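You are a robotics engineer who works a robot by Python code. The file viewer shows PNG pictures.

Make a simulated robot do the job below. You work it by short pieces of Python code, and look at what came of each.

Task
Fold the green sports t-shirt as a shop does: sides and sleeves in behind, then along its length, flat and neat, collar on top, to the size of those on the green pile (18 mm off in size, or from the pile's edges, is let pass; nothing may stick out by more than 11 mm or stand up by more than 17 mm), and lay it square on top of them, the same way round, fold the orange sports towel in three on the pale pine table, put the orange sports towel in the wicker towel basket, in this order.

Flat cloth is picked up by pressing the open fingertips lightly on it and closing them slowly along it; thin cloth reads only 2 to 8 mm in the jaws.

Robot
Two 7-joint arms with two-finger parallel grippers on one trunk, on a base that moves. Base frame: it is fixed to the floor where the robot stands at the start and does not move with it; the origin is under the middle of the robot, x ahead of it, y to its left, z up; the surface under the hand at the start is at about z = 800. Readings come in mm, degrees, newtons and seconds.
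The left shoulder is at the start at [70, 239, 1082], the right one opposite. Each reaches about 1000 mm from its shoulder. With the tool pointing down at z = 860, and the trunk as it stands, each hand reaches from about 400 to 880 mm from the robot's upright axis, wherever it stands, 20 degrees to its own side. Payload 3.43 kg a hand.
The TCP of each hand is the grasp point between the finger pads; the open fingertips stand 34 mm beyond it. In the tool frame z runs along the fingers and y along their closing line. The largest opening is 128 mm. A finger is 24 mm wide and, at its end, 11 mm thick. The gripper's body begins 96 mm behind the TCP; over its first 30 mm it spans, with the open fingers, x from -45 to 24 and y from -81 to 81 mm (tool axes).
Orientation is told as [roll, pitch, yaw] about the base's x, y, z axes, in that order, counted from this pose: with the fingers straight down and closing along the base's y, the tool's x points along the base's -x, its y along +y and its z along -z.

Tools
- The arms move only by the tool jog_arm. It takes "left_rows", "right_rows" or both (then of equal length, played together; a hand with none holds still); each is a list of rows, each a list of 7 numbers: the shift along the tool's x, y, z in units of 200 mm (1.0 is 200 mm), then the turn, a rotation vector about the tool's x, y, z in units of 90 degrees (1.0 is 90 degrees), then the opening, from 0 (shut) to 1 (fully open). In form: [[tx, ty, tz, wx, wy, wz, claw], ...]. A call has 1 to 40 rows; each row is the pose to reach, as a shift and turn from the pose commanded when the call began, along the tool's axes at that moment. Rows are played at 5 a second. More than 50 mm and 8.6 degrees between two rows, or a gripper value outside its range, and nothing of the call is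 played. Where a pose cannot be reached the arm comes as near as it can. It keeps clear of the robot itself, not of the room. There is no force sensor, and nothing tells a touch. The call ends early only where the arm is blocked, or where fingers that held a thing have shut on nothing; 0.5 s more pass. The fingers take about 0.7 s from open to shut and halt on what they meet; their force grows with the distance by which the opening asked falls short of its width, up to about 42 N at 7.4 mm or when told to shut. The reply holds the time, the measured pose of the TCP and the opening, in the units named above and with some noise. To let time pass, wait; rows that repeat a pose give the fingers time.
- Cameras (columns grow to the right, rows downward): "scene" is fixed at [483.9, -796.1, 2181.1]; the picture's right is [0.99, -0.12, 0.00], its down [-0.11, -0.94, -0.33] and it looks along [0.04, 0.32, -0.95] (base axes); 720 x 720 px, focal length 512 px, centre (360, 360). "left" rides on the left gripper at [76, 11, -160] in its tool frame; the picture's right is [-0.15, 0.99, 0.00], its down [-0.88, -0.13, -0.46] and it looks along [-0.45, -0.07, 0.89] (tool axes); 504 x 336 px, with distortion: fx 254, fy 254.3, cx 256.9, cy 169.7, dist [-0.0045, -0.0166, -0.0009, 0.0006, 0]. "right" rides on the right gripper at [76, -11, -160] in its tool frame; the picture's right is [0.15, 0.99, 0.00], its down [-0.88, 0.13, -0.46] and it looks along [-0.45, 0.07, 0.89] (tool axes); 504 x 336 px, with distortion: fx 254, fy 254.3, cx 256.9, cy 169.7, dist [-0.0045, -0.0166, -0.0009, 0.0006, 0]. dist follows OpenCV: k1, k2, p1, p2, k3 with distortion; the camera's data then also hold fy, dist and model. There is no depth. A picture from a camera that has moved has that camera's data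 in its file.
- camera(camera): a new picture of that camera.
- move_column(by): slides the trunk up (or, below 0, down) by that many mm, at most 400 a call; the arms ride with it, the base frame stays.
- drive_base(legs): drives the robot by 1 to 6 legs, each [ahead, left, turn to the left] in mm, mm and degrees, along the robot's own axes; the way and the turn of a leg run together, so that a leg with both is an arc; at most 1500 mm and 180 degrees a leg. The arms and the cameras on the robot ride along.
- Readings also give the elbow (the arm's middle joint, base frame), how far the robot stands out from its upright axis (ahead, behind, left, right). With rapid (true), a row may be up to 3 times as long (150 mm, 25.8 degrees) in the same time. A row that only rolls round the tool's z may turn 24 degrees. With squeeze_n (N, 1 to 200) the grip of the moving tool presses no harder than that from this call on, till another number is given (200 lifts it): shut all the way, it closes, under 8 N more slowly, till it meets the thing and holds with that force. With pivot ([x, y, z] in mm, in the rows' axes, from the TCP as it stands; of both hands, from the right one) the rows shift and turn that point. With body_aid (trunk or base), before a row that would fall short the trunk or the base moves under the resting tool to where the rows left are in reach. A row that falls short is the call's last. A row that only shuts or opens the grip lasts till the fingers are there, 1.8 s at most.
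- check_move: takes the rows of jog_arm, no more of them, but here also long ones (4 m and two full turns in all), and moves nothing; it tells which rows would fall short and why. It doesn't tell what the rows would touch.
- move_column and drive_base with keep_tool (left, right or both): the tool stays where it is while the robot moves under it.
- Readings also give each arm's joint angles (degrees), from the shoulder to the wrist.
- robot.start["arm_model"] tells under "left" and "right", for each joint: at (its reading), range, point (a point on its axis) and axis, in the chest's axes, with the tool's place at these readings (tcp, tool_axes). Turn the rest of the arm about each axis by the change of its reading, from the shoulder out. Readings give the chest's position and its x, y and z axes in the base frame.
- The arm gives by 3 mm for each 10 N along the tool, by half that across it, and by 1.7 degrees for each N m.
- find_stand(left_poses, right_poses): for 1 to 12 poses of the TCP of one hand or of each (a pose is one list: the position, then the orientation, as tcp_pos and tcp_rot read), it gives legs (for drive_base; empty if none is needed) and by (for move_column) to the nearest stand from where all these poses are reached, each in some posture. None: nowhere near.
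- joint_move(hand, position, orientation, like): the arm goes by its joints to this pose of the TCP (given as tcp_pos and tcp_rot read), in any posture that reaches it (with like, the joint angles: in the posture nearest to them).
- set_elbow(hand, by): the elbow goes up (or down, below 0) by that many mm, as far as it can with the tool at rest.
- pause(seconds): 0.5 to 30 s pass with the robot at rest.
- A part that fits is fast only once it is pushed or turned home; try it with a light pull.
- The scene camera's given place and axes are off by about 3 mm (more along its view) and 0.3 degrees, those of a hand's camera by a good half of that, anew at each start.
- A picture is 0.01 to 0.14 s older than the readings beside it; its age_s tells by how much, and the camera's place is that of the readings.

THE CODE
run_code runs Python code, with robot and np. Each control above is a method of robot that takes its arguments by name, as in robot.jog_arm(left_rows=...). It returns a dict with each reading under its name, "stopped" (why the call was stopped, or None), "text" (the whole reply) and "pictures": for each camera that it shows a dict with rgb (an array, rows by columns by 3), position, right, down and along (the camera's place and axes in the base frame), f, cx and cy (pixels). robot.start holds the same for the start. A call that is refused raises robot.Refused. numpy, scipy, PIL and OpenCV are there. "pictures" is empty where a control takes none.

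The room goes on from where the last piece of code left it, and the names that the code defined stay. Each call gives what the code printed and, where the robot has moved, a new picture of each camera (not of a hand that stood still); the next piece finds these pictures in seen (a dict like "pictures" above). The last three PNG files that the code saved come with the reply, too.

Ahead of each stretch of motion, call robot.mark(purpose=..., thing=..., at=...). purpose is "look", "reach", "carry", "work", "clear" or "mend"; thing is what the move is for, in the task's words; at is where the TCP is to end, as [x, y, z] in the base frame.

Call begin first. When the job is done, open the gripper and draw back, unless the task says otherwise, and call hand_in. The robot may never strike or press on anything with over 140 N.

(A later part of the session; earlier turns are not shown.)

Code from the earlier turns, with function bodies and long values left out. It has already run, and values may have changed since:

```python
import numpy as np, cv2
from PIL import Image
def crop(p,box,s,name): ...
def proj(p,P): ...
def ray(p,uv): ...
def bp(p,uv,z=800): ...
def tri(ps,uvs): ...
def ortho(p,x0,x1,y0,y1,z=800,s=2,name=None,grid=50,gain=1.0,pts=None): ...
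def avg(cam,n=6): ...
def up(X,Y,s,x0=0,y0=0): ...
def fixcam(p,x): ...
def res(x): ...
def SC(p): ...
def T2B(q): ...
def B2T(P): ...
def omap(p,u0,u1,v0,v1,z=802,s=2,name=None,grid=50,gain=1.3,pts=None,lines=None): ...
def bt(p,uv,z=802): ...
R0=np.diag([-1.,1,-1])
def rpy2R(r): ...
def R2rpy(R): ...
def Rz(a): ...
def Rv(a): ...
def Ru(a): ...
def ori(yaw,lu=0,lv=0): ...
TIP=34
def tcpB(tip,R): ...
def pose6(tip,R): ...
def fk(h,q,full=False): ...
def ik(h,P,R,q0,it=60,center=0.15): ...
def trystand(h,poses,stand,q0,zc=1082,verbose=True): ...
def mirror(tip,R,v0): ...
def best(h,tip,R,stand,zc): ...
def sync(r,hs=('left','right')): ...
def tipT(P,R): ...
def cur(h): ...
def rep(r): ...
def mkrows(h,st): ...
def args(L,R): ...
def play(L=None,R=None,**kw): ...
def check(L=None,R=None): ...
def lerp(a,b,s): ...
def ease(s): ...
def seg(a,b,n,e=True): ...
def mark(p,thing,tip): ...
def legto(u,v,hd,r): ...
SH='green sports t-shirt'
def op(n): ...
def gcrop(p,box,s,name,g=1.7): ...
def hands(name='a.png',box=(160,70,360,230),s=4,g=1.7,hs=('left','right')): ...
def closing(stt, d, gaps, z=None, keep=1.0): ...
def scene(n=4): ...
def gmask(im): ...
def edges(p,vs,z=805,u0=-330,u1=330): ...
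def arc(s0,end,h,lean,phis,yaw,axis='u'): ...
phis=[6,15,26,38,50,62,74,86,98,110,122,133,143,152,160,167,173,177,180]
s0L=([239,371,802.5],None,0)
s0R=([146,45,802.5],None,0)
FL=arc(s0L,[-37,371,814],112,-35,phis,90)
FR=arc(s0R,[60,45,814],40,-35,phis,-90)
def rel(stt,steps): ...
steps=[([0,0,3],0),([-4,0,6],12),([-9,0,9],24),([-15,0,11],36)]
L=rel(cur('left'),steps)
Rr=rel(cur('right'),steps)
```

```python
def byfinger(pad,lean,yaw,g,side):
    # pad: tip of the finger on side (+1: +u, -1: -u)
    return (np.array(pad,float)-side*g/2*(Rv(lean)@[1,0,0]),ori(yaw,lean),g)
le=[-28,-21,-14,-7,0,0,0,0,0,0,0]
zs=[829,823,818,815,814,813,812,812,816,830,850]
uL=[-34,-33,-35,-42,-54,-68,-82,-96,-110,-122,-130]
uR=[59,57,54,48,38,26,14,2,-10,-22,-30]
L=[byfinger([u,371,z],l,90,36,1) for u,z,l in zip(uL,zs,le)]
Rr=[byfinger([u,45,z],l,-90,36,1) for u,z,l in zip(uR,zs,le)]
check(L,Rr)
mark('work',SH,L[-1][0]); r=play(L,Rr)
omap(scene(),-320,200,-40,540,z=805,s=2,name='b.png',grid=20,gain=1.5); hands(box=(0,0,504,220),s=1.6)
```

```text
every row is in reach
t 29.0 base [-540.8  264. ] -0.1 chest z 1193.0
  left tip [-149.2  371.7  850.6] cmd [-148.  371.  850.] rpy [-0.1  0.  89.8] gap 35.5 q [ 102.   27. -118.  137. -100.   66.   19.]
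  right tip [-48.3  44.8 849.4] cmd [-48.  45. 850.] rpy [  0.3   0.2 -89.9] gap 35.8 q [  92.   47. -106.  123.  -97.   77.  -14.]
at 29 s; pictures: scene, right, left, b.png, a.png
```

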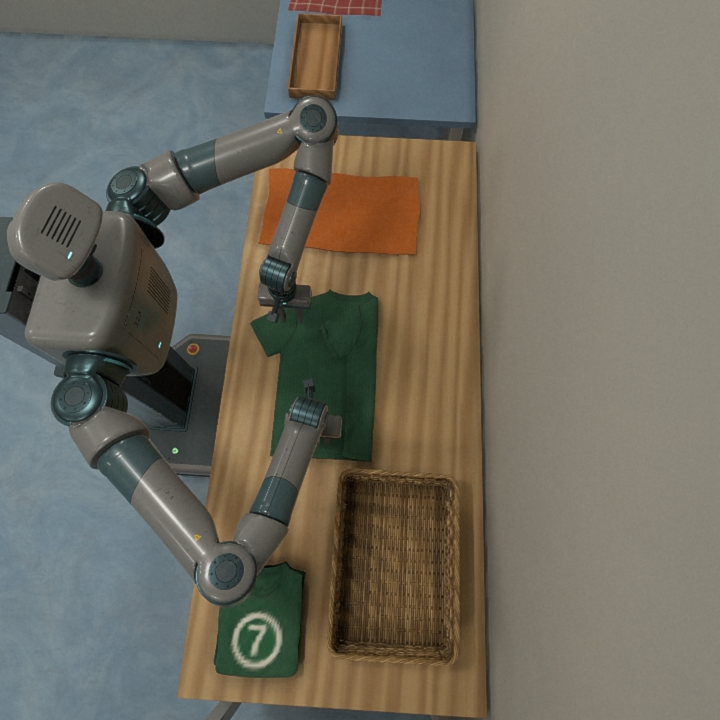

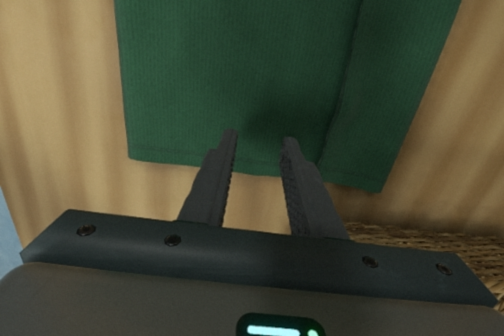

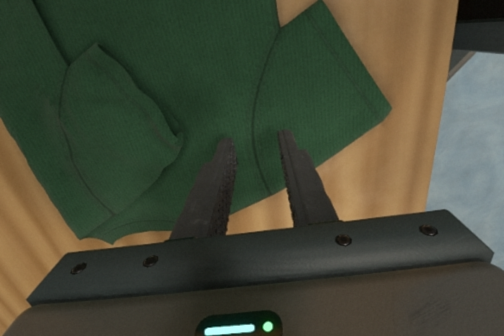

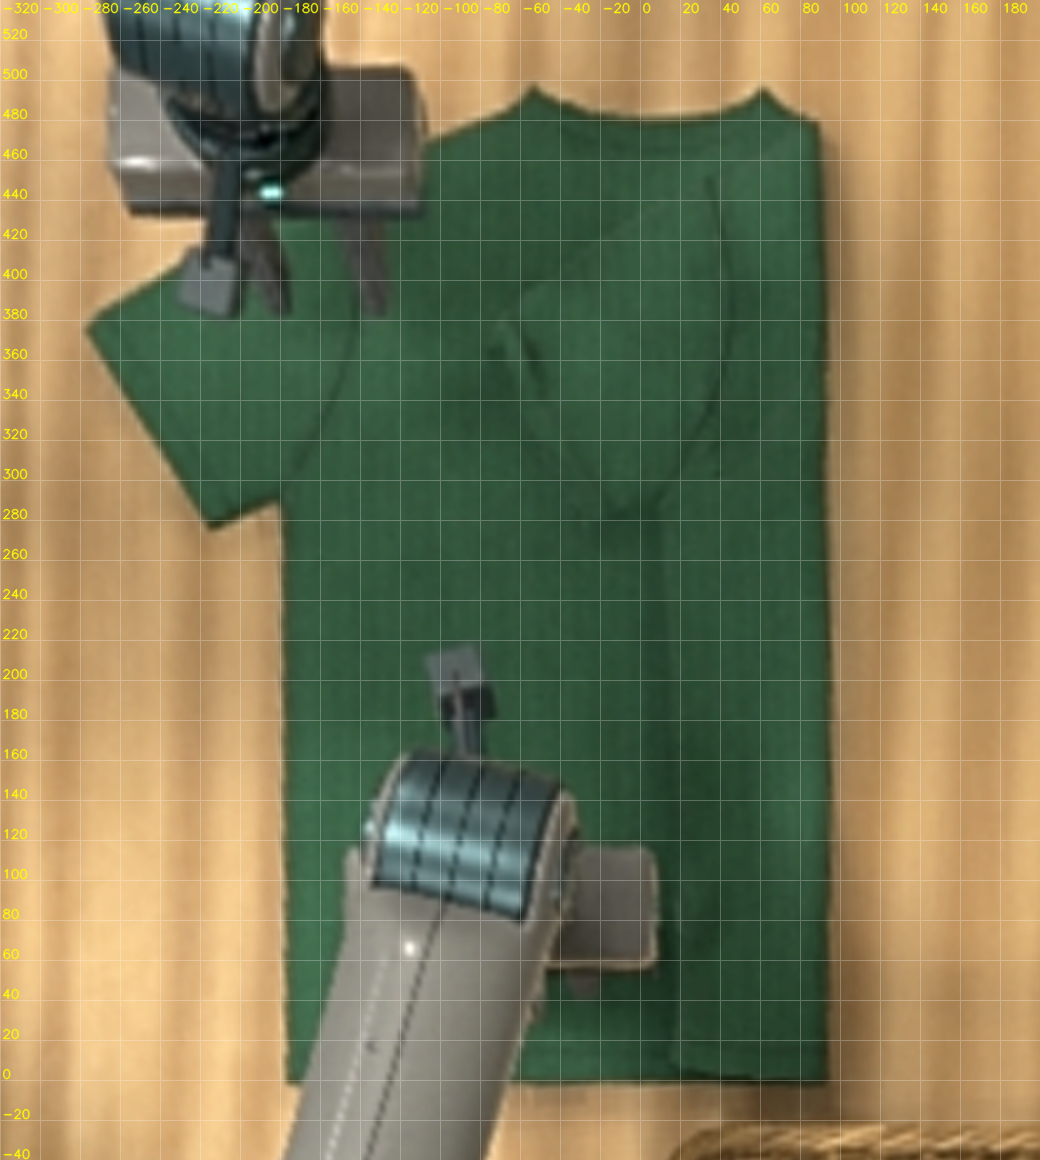

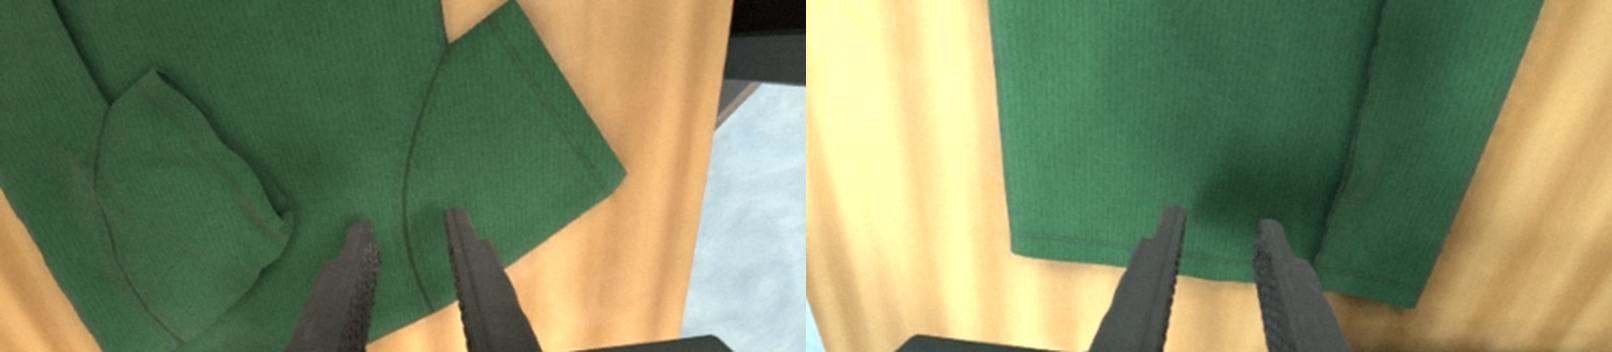

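```python
for ub in [-600,-615,-630]:
    print(ub,[ '%.0f/%.0f'%(x[1],x[3]) for x in [best('left',*p,(ub,264,0),1192) for p in [([-250,371,800],ori(90)),([25,371,818],ori(90,32)),([-20,371,895],ori(90,25))]]],
      [ '%.0f/%.0f'%(x[1],x[3]) for x in [best('right',*p,(ub,264,0),1192) for p in [([-154,45,800],ori(-90)),([-68,45,814],ori(-90,32))]]])
mark('reach',SH,[-249,371,830])
r=robot.drive_base(legs=[[-68,0,0]]); sync(r); rep(r)
L=seg(cur('left'),([-249,370,820],ori(90),34),5); Rr=seg(cur('right'),([-154,42,820],ori(-90),34),5)
check(L,Rr); r=play(L,Rr)
A2={c:avg(c,3) for c in ['left','right']}
omap(A2['left'],-320,-120,250,470,z=805,s=3,name='l.png',grid=20,gain=1.9); omap(A2['right'],-260,-60,-40,180,z=805,s=3,name='r.png',grid=20,gain=1.9)
Image.fromarray(np.hstack([op('l.png'),op('r.png')])).save('a.png')
```

```text
-600 ['0/4', '0/19', '0/23'] ['0/15', '0/23']
-615 ['0/6', '0/18', '0/22'] ['0/17', '0/22']
-630 ['0/8', '0/15', '0/22'] ['0/20', '0/22']
t 30.8 base [-611.4  264.7] -0.3 chest z 1193.0
  left tip [-216.1  371.8  850.2] cmd [-216.1  371.8  850.2] rpy [-0.  -0.1 89.7] gap 35.5 q [ 102.   27. -118.  136. -100.   66.   19.]
  right tip [-114.8   45.   849.3] cmd [-114.8   45.   849.3] rpy [  0.1   0.2 -89.9] gap 35.8 q [  92.   47. -106.  123.  -97.   77.  -14.]
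every row is in reach
t 32.2 base [-611.3  264.7] -0.3 chest z 1193.1
  left tip [-249.4  369.5  820.5] cmd [-249.  370.  820.] rpy [-0.1 -0.1 89.7] gap 35.5 q [  97.   25. -120.  140. -107.   68.   27.]
  right tip [-154.4   42.   820.3] cmd [-154.   42.  820.] rpy [  0.3   0.1 -89.9] gap 35.8 q [  89.   49. -107.  129. -103.   76.   -8.]
at 32 s; pictures: scene, right, left, l.png, r.png, a.png
```

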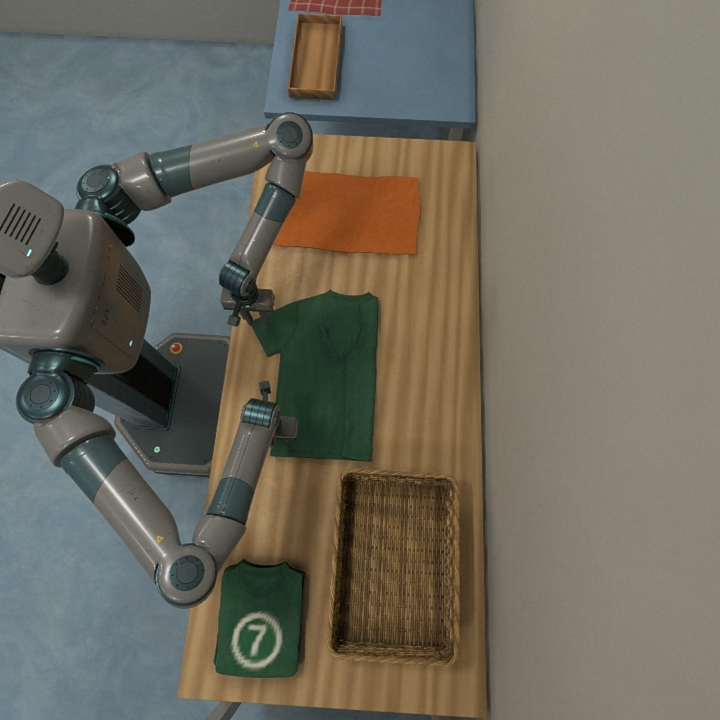

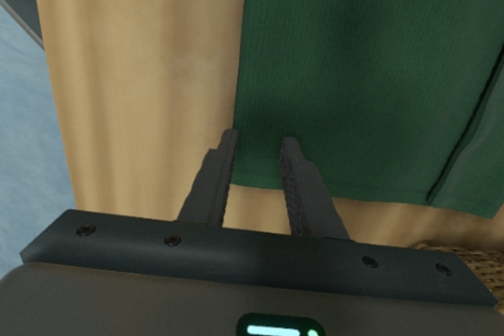

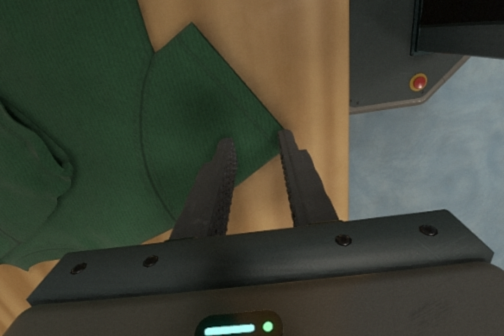

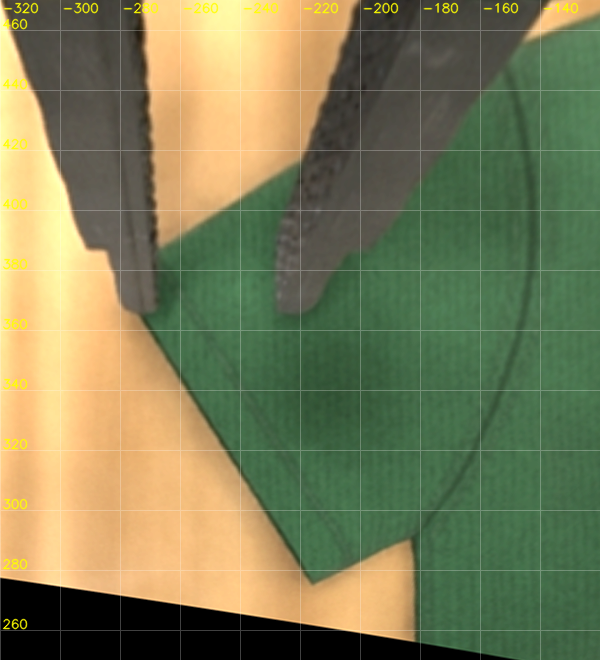

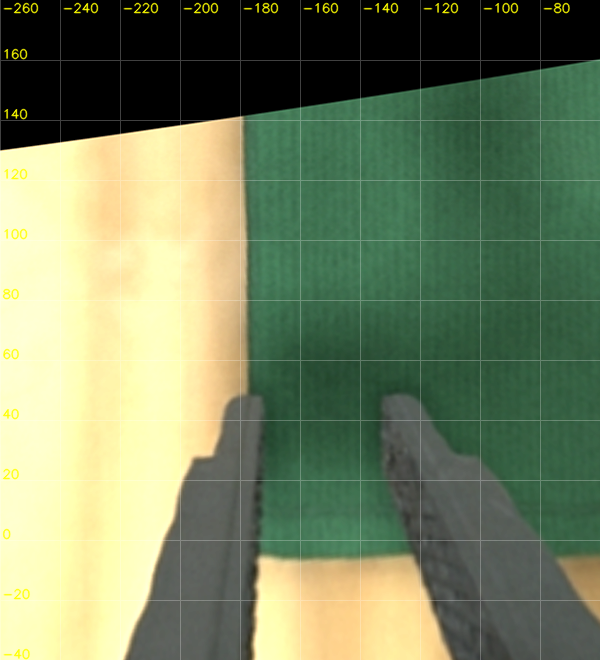

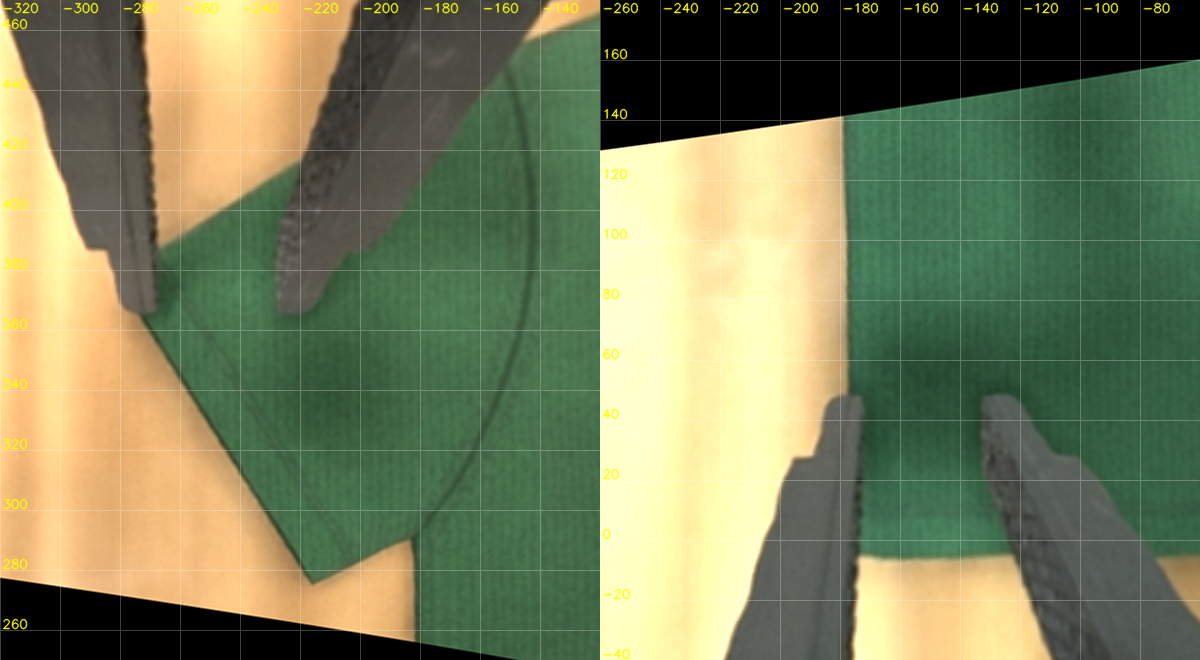

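```python
def closing(stt,d,gaps,z=None,keep=1.0,lead=1):
    tip,R,g0=stt; out=[]; gs=[g0]*lead+list(gaps); ps=list(gaps)+[gaps[-1]]*lead
    for g,gp in zip(gs,ps):
        t=np.array(tip,float)+np.array(d,float)*keep*(g0-max(gp,5))/2
        if z is not None: t[2]=z
        out.append((t,R,g))
    return out
gaps=[29,24,19,14,8,0,0]
L=seg(cur('left'),([-252,370,800.5],ori(90),34),4); Rr=seg(cur('right'),([-155,42,800.5],ori(-90),34),4)
L+=closing(L[-1],[1,0,0],gaps); Rr+=closing(Rr[-1],[1,0,0],gaps)
mark('work',SH,L[-1][0]); r=play(L,Rr); hands()
s_=scene(); omap(s_,-320,200,-40,540,z=805,s=2,name='b.png',grid=20,gain=1.5); edges(s_,[20,100,200,280,378,460])
```

```text
t 34.8 base [-611.3  264.7] -0.3 chest z 1193.0
  left tip [-238.3  370.   802.3] cmd [-237.5  370.   800.5] rpy [-0.1 -0.1 89.9] gap 3.2 q [  96.   25. -122.  137. -109.   67.   25.]
  right tip [-141.4   42.6  802.6] cmd [-140.5   42.   800.5] rpy [  0.2   0.1 -89.7] gap 3.6 q [  87.   48. -108.  126. -104.   75.  -10.]
v 20 u -149.5 92.0 w 241.5
v 100 u -99.0 91.5 w 190.5
v 200 u -175.0 91.0 w 266.0
v 280 u -219.5 89.0 w 308.5
v 378 u -227.0 88.0 w 315.0
v 460 u -300.5 85.0 w 385.5
at 37 s; pictures: scene, right, left, a.png, b.png
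```

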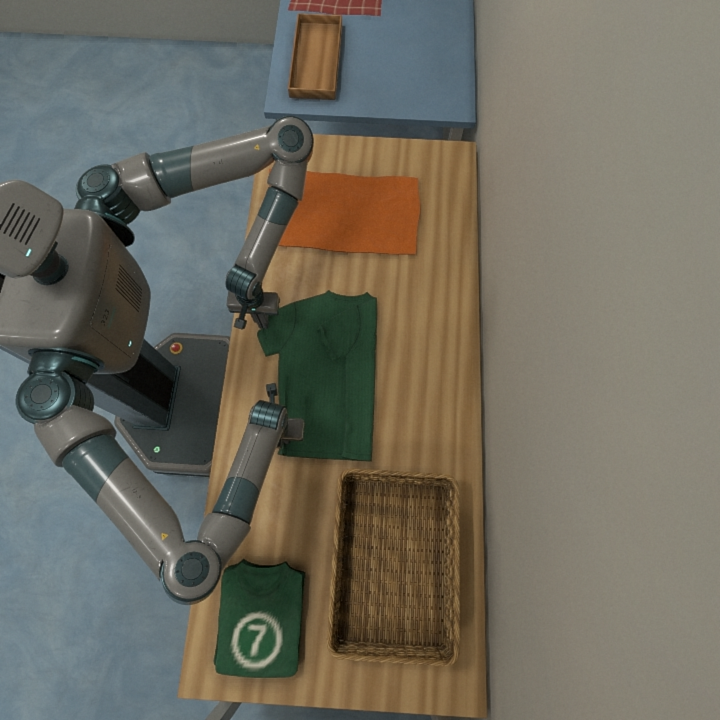

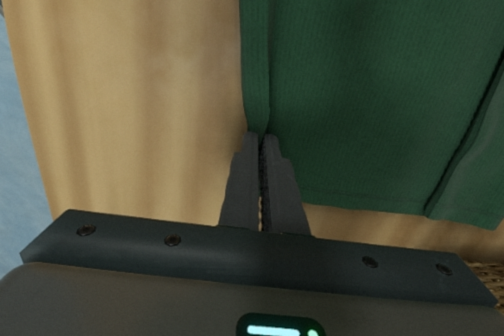

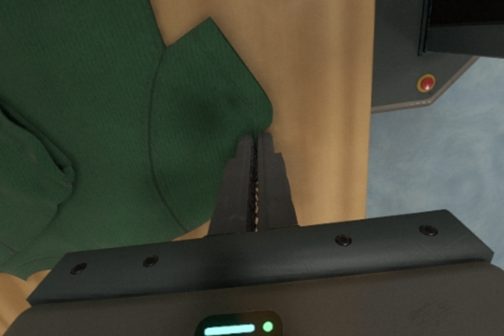

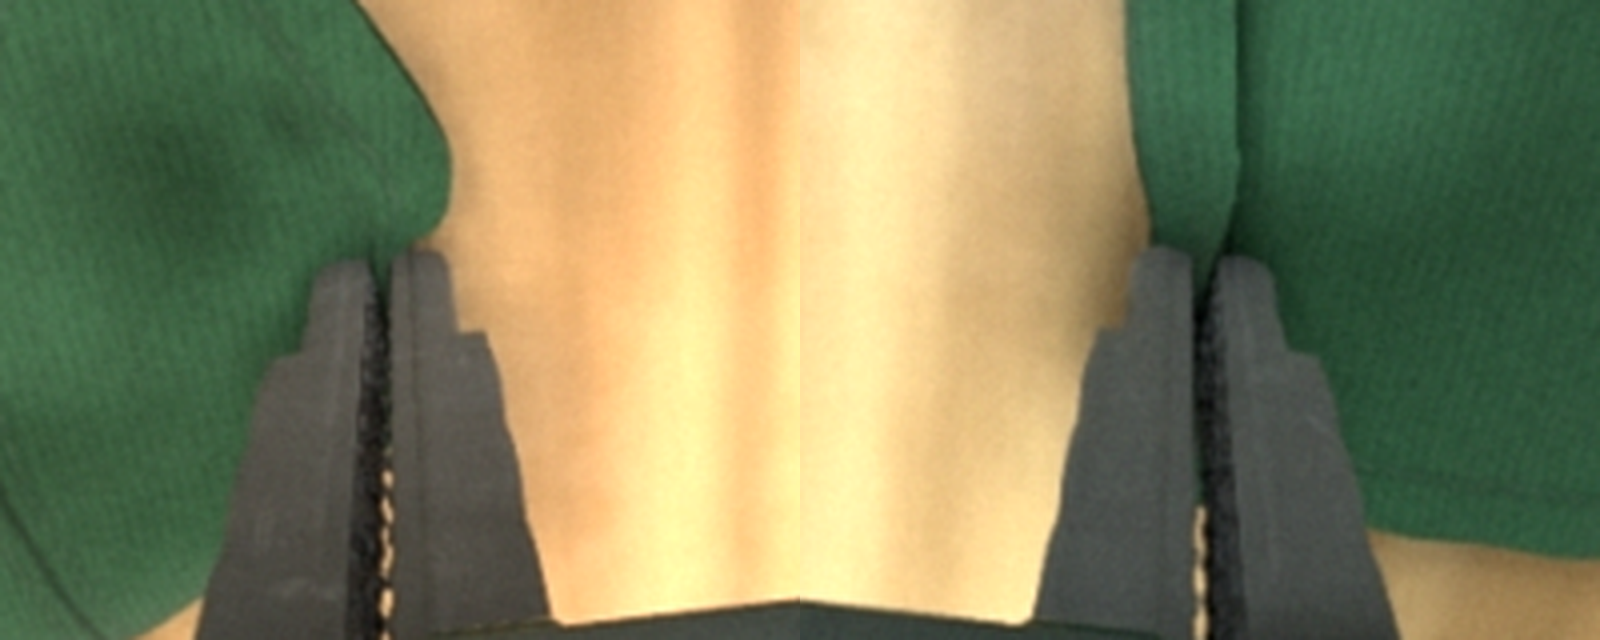

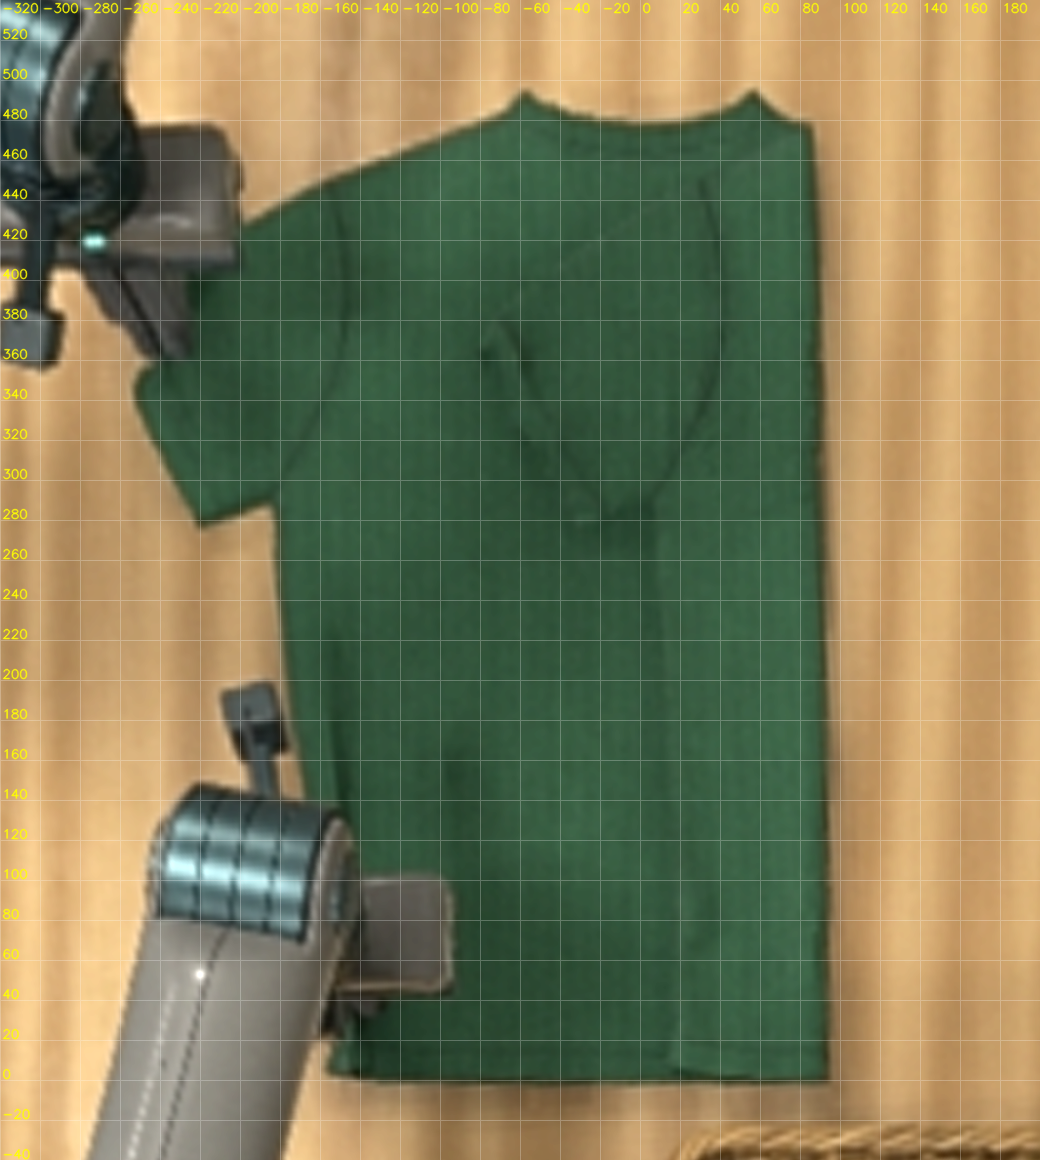

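```python
s0L=([-238,370,802.5],None,0); s0R=([-141,42,802.5],None,0)
FL=arc(s0L,[18,370,819],104,33,phis,90); FR=arc(s0R,[-68,42,814],37,33,phis,-90)
check(FL,FR)
mark('work',SH,FL[-1][0]); r=play(FL,FR)
s_=scene(); omap(s_,-220,200,-40,540,z=808,s=2,name='b.png',grid=20,gain=1.5); edges(s_,[5,100,200,280,378,460],z=808); hands(box=(150,0,370,220),s=3.5)
```

```text
every row is in reach
t 41.4 base [-611.3  264.7] -0.3 chest z 1192.2
  left tip [ 18.2 370.  819.1] cmd [ 18. 370. 819.] rpy [33.   0.2 89.8] gap 2.9 q [  86.    9. -111.   47.  -58.   98.  -55.]
  right tip [-68.1  41.9 814.7] cmd [-68.  42. 814.] rpy [-32.7   0.  -90. ] gap 3.6 q [  85.   32. -105.   79.  -68.   95.  -45.]
v 5 u -96.5 91.5 w 188.0
v 100 u -96.5 118.5 w 215.0
v 200 u -99.0 91.0 w 190.0
v 280 u -100.5 88.5 w 189.0
v 378 u -99.5 123.5 w 223.0
v 460 u -94.5 212.5 w 307.0
at 41 s; pictures: scene, right, left, b.png, a.png
```

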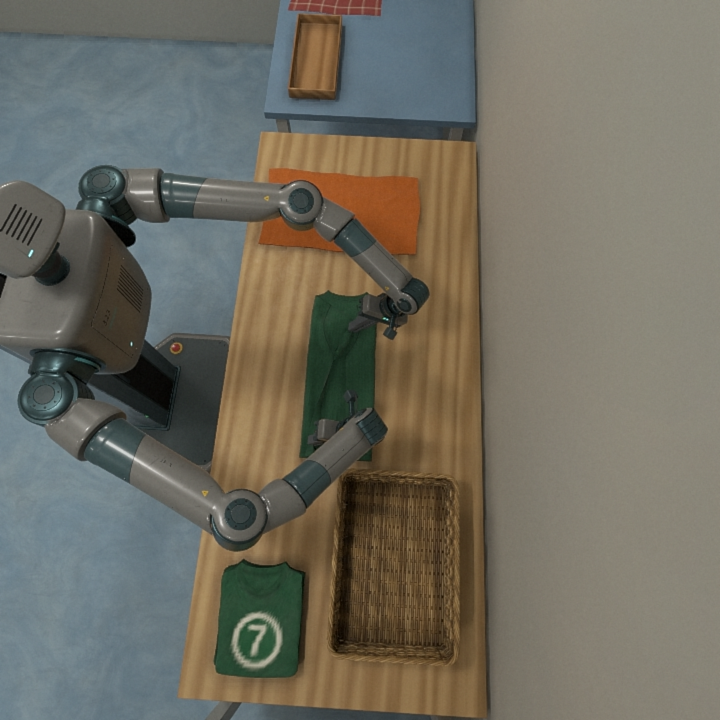

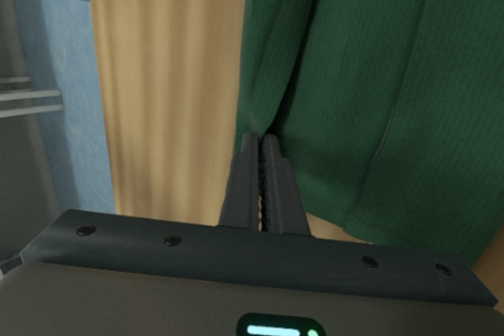

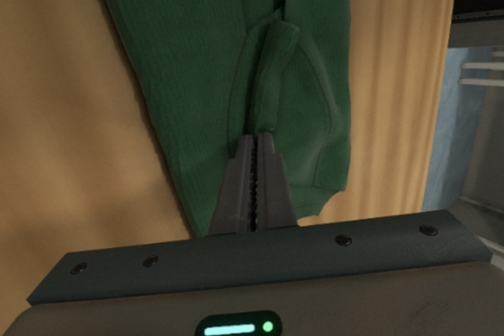

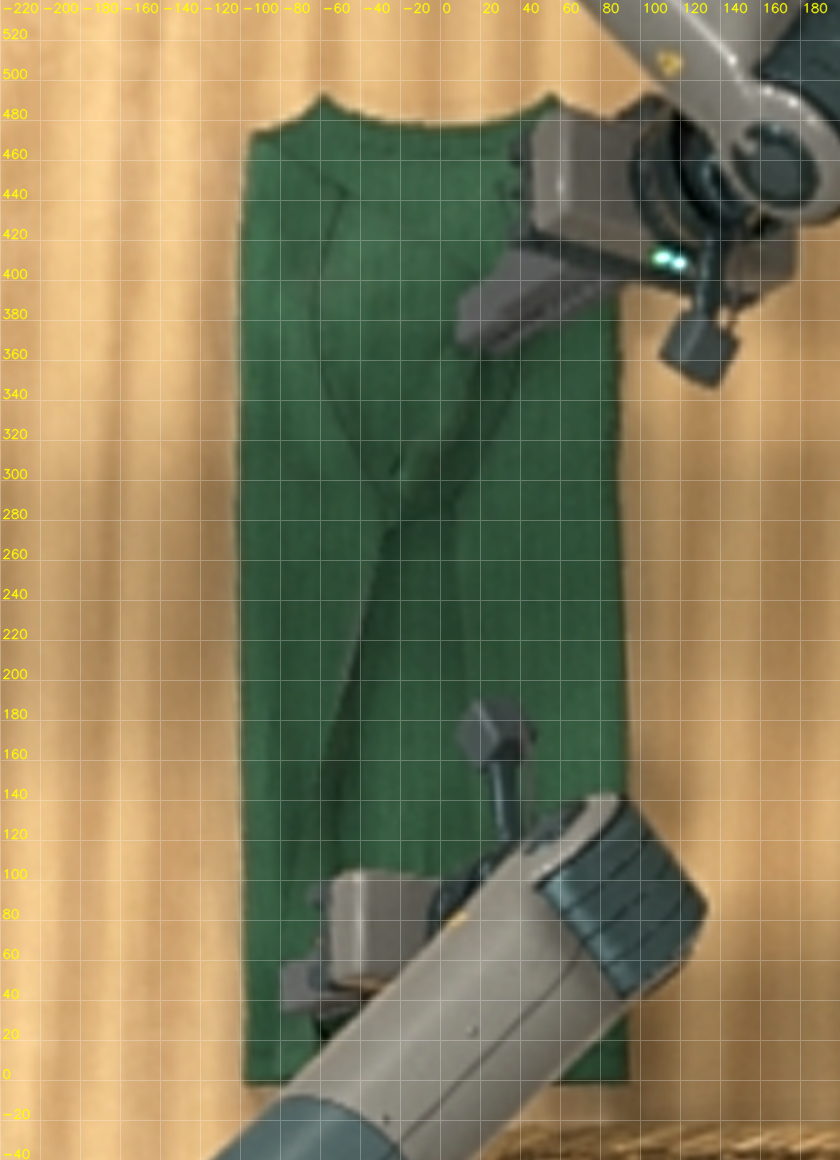

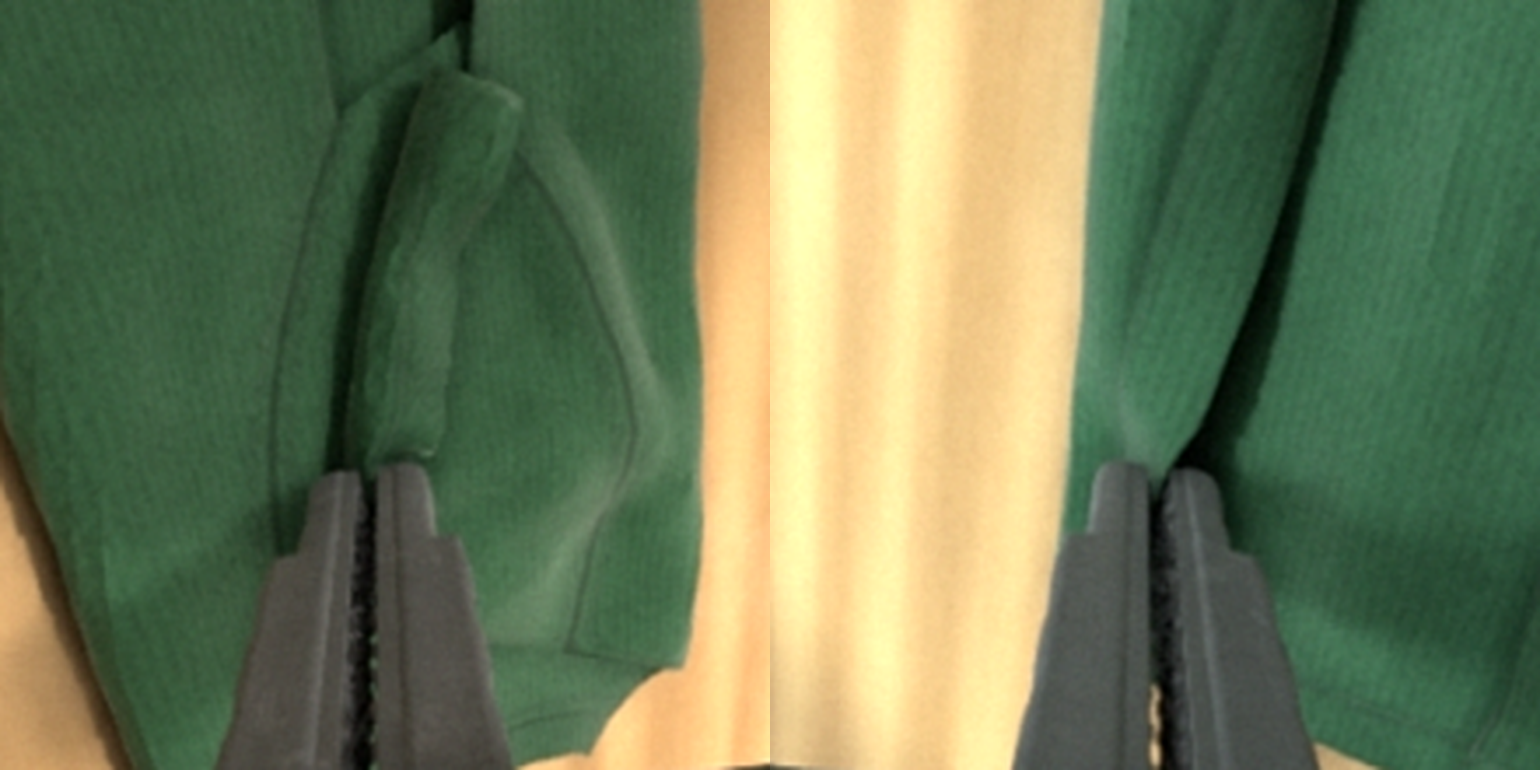

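```python
L=rel(cur('left'),[([7,0,1],0),([9,0,3],0),([13,0,6],12),([18,0,9],24),([24,0,11],36)])
Rr=rel(cur('right'),[([0,0,1],0),([0,0,3],0),([4,0,6],12),([9,0,9],24),([15,0,11],36)])
le=[27,20,13,7,0,0,0,0,0,0]
zL=[834,828,823,820,818,817,817,817,830,860]; uL=[22,20,22,29,41,55,68,80,90,96]; vL=[368,365,362,360,360,360,360,360,360,360]
zR=[829,823,818,815,814,813,812,812,828,858]; uR=[-67,-65,-62,-56,-46,-34,-22,-10,0,6]
L+=[byfinger([u,v,z],l,90,36,-1) for u,v,z,l in zip(uL,vL,zL,le)]
Rr+=[byfinger([u,42,z],l,-90,36,-1) for u,z,l in zip(uR,zR,le)]
check(L,Rr)
mark('work',SH,L[-1][0]); r=play(L,Rr)
s_=scene(); omap(s_,-220,200,-40,540,z=808,s=2,name='b.png',grid=20,gain=1.5); edges(s_,[5,100,200,280,378,460],z=808); hands(box=(0,0,504,240),s=1.6)
```

```text
every row is in reach
t 45.6 base [-611.3  264.7] -0.3 chest z 1192.2
  left tip [113.5 360.1 860.1] cmd [114. 360. 860.] rpy [ 0.1  0.  90. ] gap 36.3 q [  97.   15. -114.   69.  -76.   72.  -40.]
  right tip [ 23.4  41.7 858.5] cmd [ 24.  42. 858.] rpy [  0.1   0.  -90. ] gap 35.5 q [  93.   38. -104.   96.  -89.   78.  -33.]
v 5 u -4.5 93.5 w 98.0
v 100 u -95.0 40.0 w 135.0
v 200 u -99.0 91.0 w 190.0
v 280 u -99.5 88.5 w 188.0
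v 378 u -99.5 87.5 w 187.0
v 460 u -94.0 156.5 w 250.5
at 46 s; pictures: scene, right, left, b.png, a.png
```

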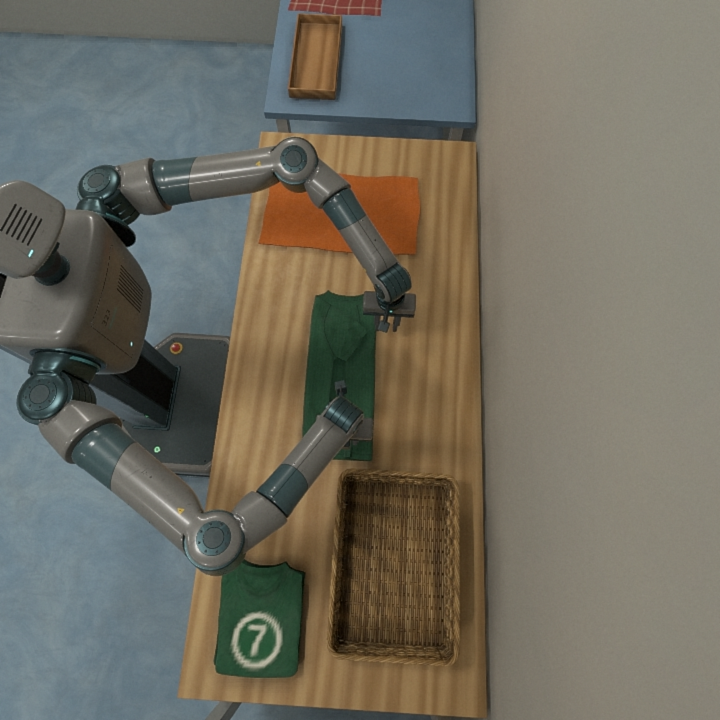

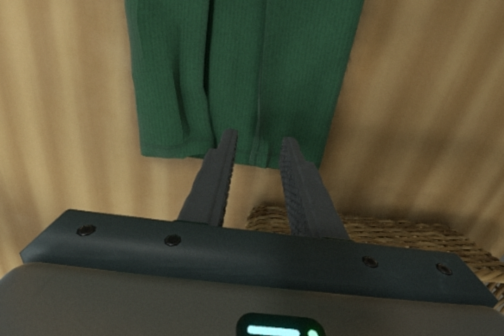

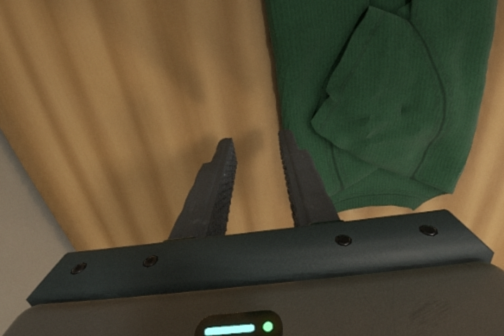

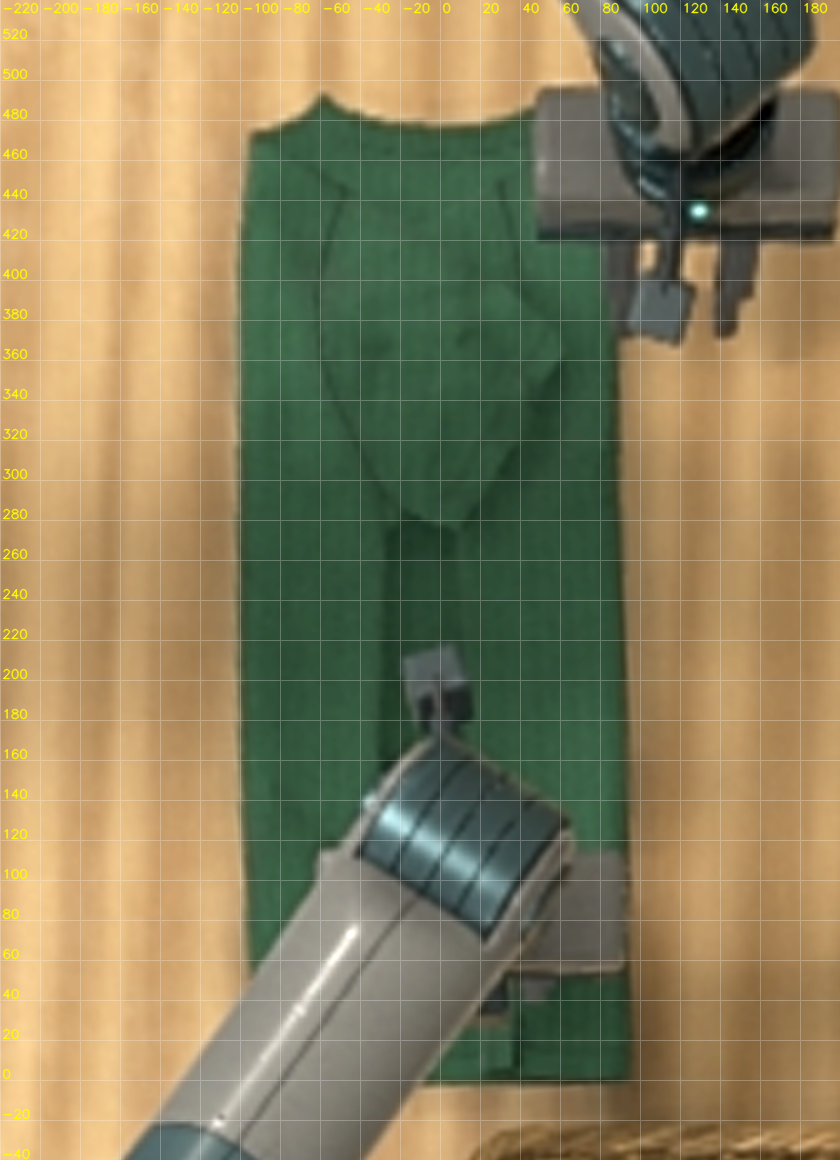

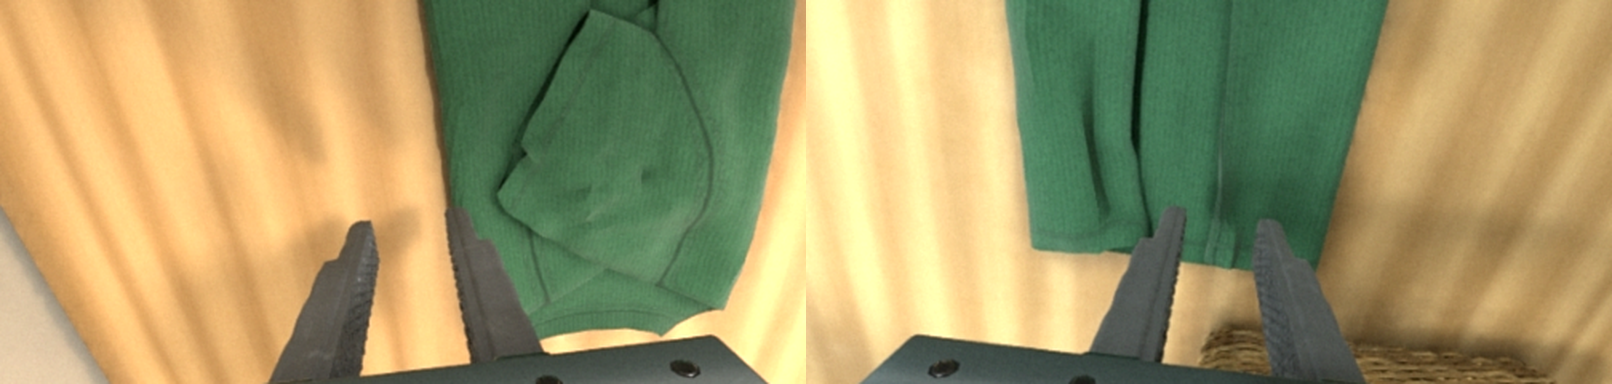

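```python
A3={c:avg(c,4) for c in ['left','right']}
gcrop(A3['right'],(110,0,380,190),5,'a.png',2.0)
omap(A3['right'],-130,130,-30,190,z=810,s=4,name='b.png',grid=20,gain=2.0)
omap(A3['left'],-130,130,250,520,z=810,s=3.5,name='c.png',grid=20,gain=2.0)
```

```text
at 46 s; pictures: a.png, b.png, c.png
```

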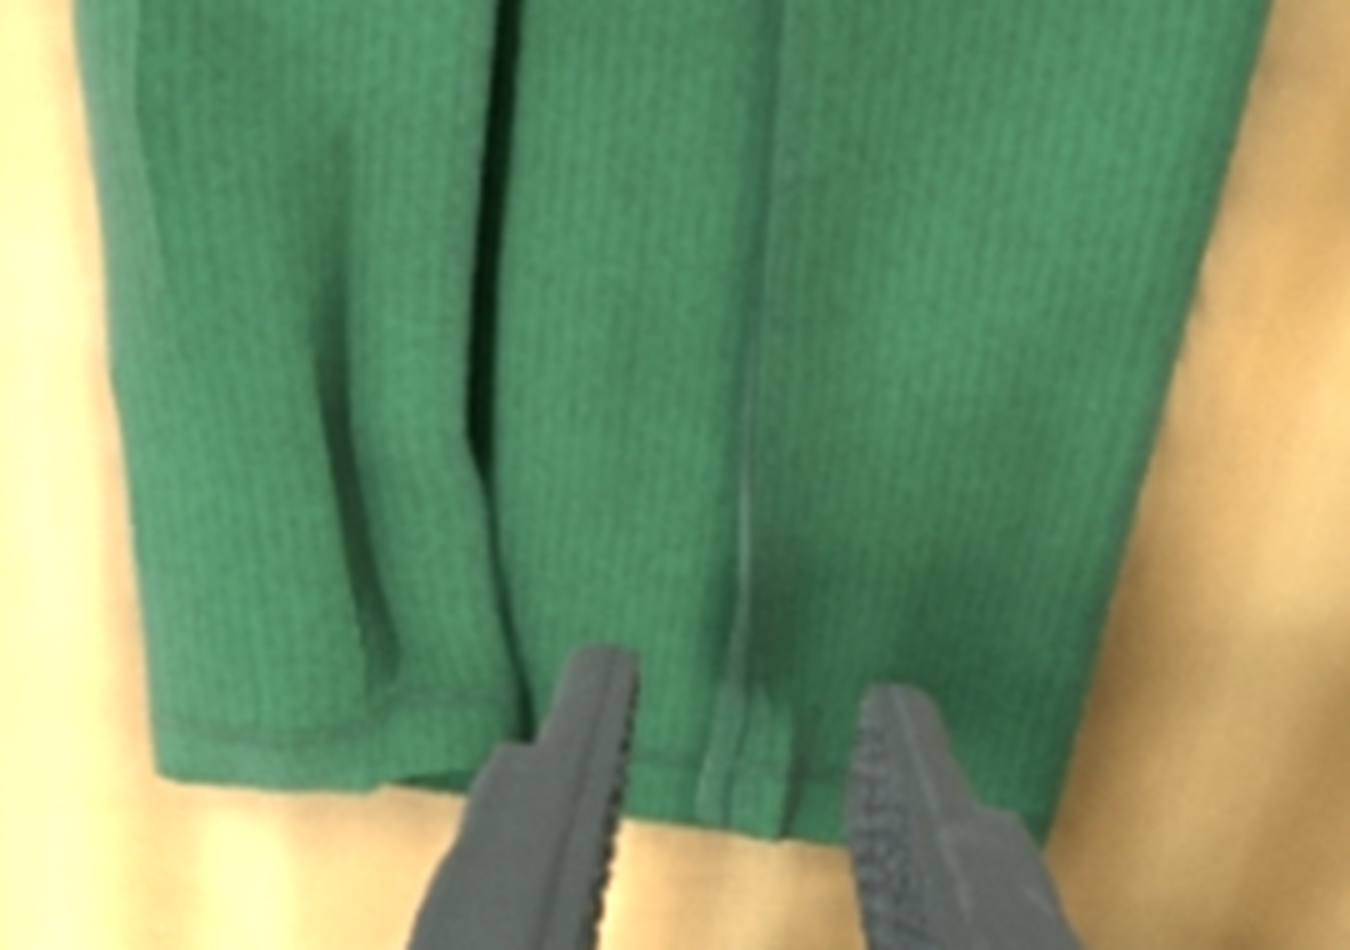

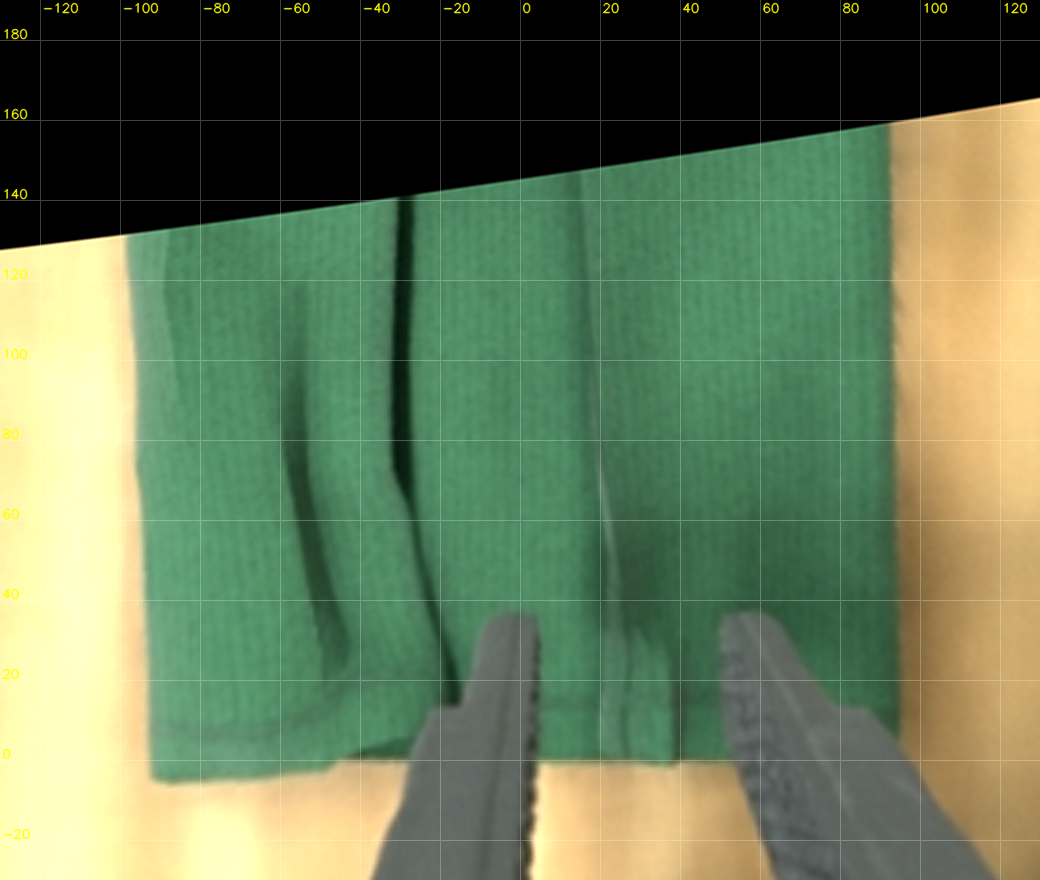

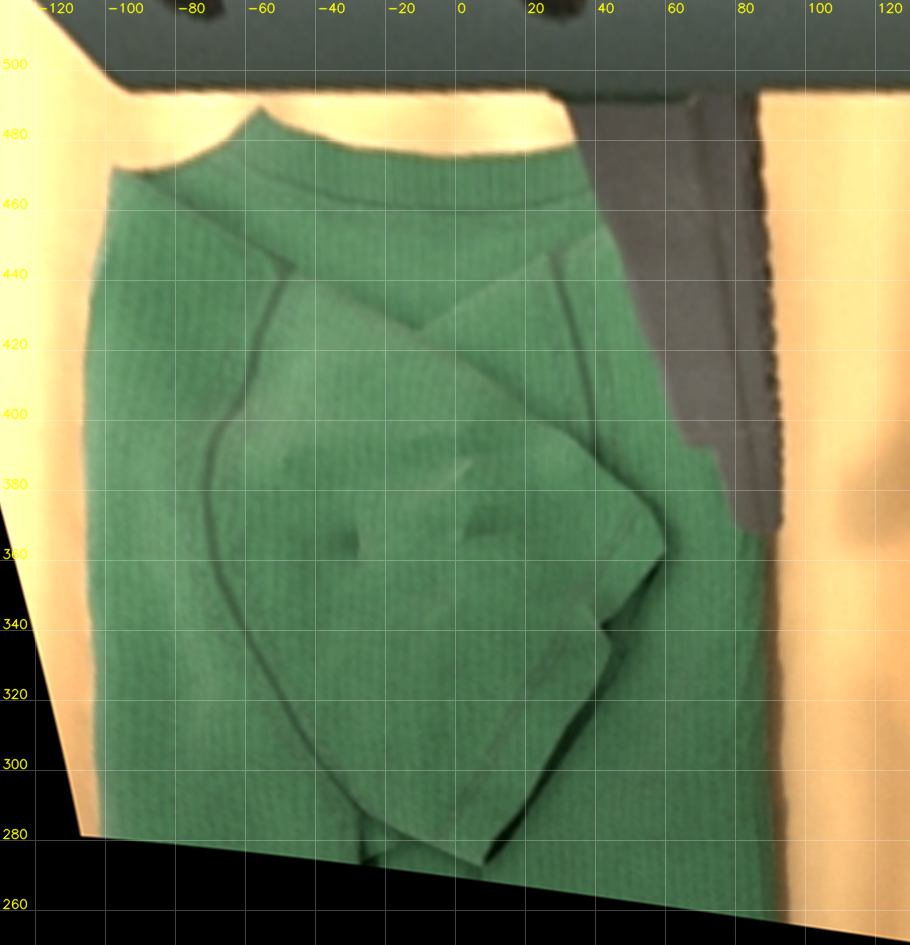

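```python
import time
def pair(c,half,psi,lv,g,lam=15):
    # c: midpoint of the tips; psi=0: left hand near (-u), right hand far; lv: lean toward the pair's own +v
    Z=Rz(psi); c=np.array(c,float)
    l=(c+Z@[-half,0,0], Z@Ru(lv)@Rv(-lam)@Rz(180)@R0, g)
    r_=(c+Z@[half,0,0], Z@Ru(lv)@Rv(lam)@Rz(0)@R0, g)
    return l,r_
def segd(a,b,c,d):
    s=np.linspace(0,1,15)[:,None]; A=a+(b-a)*s; B=c+(d-c)*s
    return np.linalg.norm(A[:,None]-B[None],axis=2).min()
def study(prs,stand,zc,q0=None,verbose=True):
    u,v,hd=stand; Rc=Rz(hd); c=np.array([u,v,zc])+Rc@[4,0,0]
    qs=dict(q0) if q0 else {'left':[95,25,-105,90,-85,80,30],'right':[95,35,-105,90,-85,80,-110]}; out=[]
    for pr in prs:
        caps={}; txt=''
        for h,(tip,R,g) in zip(['left','right'],pr):
            P=np.asarray(tip,float)-TIP*R[:,2]
            q,e,ea,mg,el=ik(h,Rc.T@(P-c),Rc.T@R,qs[h],it=40); qs[h]=q
            p,Rt,pts,axs=fk(h,q,True)
            caps[h]=[(pts[1],pts[3],58),(pts[3],pts[5],48),(pts[5],p-Rt[:,2]*110,48)]
            txt+=' %s e%.0f m%.0f '%(h[0],e,mg)+(str(q.round(0).astype(int)) if verbose else '')
        cl=min(segd(a[0],a[1],b[0],b[1])-a[2]-b[2] for a in caps['left'] for b in caps['right'])
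        out.append(txt+' cl%.0f'%cl)
    print(stand,zc); print(('\n' if verbose else ' |').join(out)); return qs
PP=[pair([0,25,803],66,0,0,40),pair([-2,236,960],66,0,17,0),pair([-5,426,835],66,0,35,0),pair([-5,470,810],66,0,0,0),pair([-5,280,1100],66,0,0,0)]
for st in [(-560,265,0),(-560,330,0),(-560,265,15),(-570,230,25),(-600,200,30)]:
    study(PP,st,1192,verbose=False)
```

```text
(-560, 265, 0) 1192
 l e0 m8  r e0 m28  cl84 | l e0 m16  r e0 m19  cl111 | l e0 m13  r e198 m0  cl193 | l e0 m10  r e148 m0  cl146 | l e0 m24  r e150 m0  cl-36
(-560, 330, 0) 1192
 l e19 m0  r e0 m27  cl63 | l e0 m22  r e0 m20  cl111 | l e0 m12  r e86 m0  cl116 | l e0 m12  r e0 m11  cl111 | l e0 m31  r e0 m19  cl99
(-560, 265, 15) 1192
 l e94 m0  r e0 m30  cl84 | l e0 m27  r e0 m20  cl111 | l e0 m23  r e46 m0  cl90 | l e0 m22  r e38 m0  cl24 | l e0 m27  r e357 m0  cl64
(-570, 230, 25) 1192
 l e149 m0  r e0 m31  cl110 | l e0 m25  r e0 m20  cl111 | l e0 m34  r e1 m3  cl81 | l e0 m31  r e122 m0  cl-46 | l e0 m22  r e657 m0  cl193
(-600, 200, 30) 1192
 l e172 m0  r e0 m32  cl131 | l e0 m22  r e0 m19  cl111 | l e0 m46  r e23 m0  cl68 | l e0 m40  r e183 m0  cl-91 | l e0 m19  r e1076 m0  cl295
at 46 s; pictures: none, as the robot has not moved
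```

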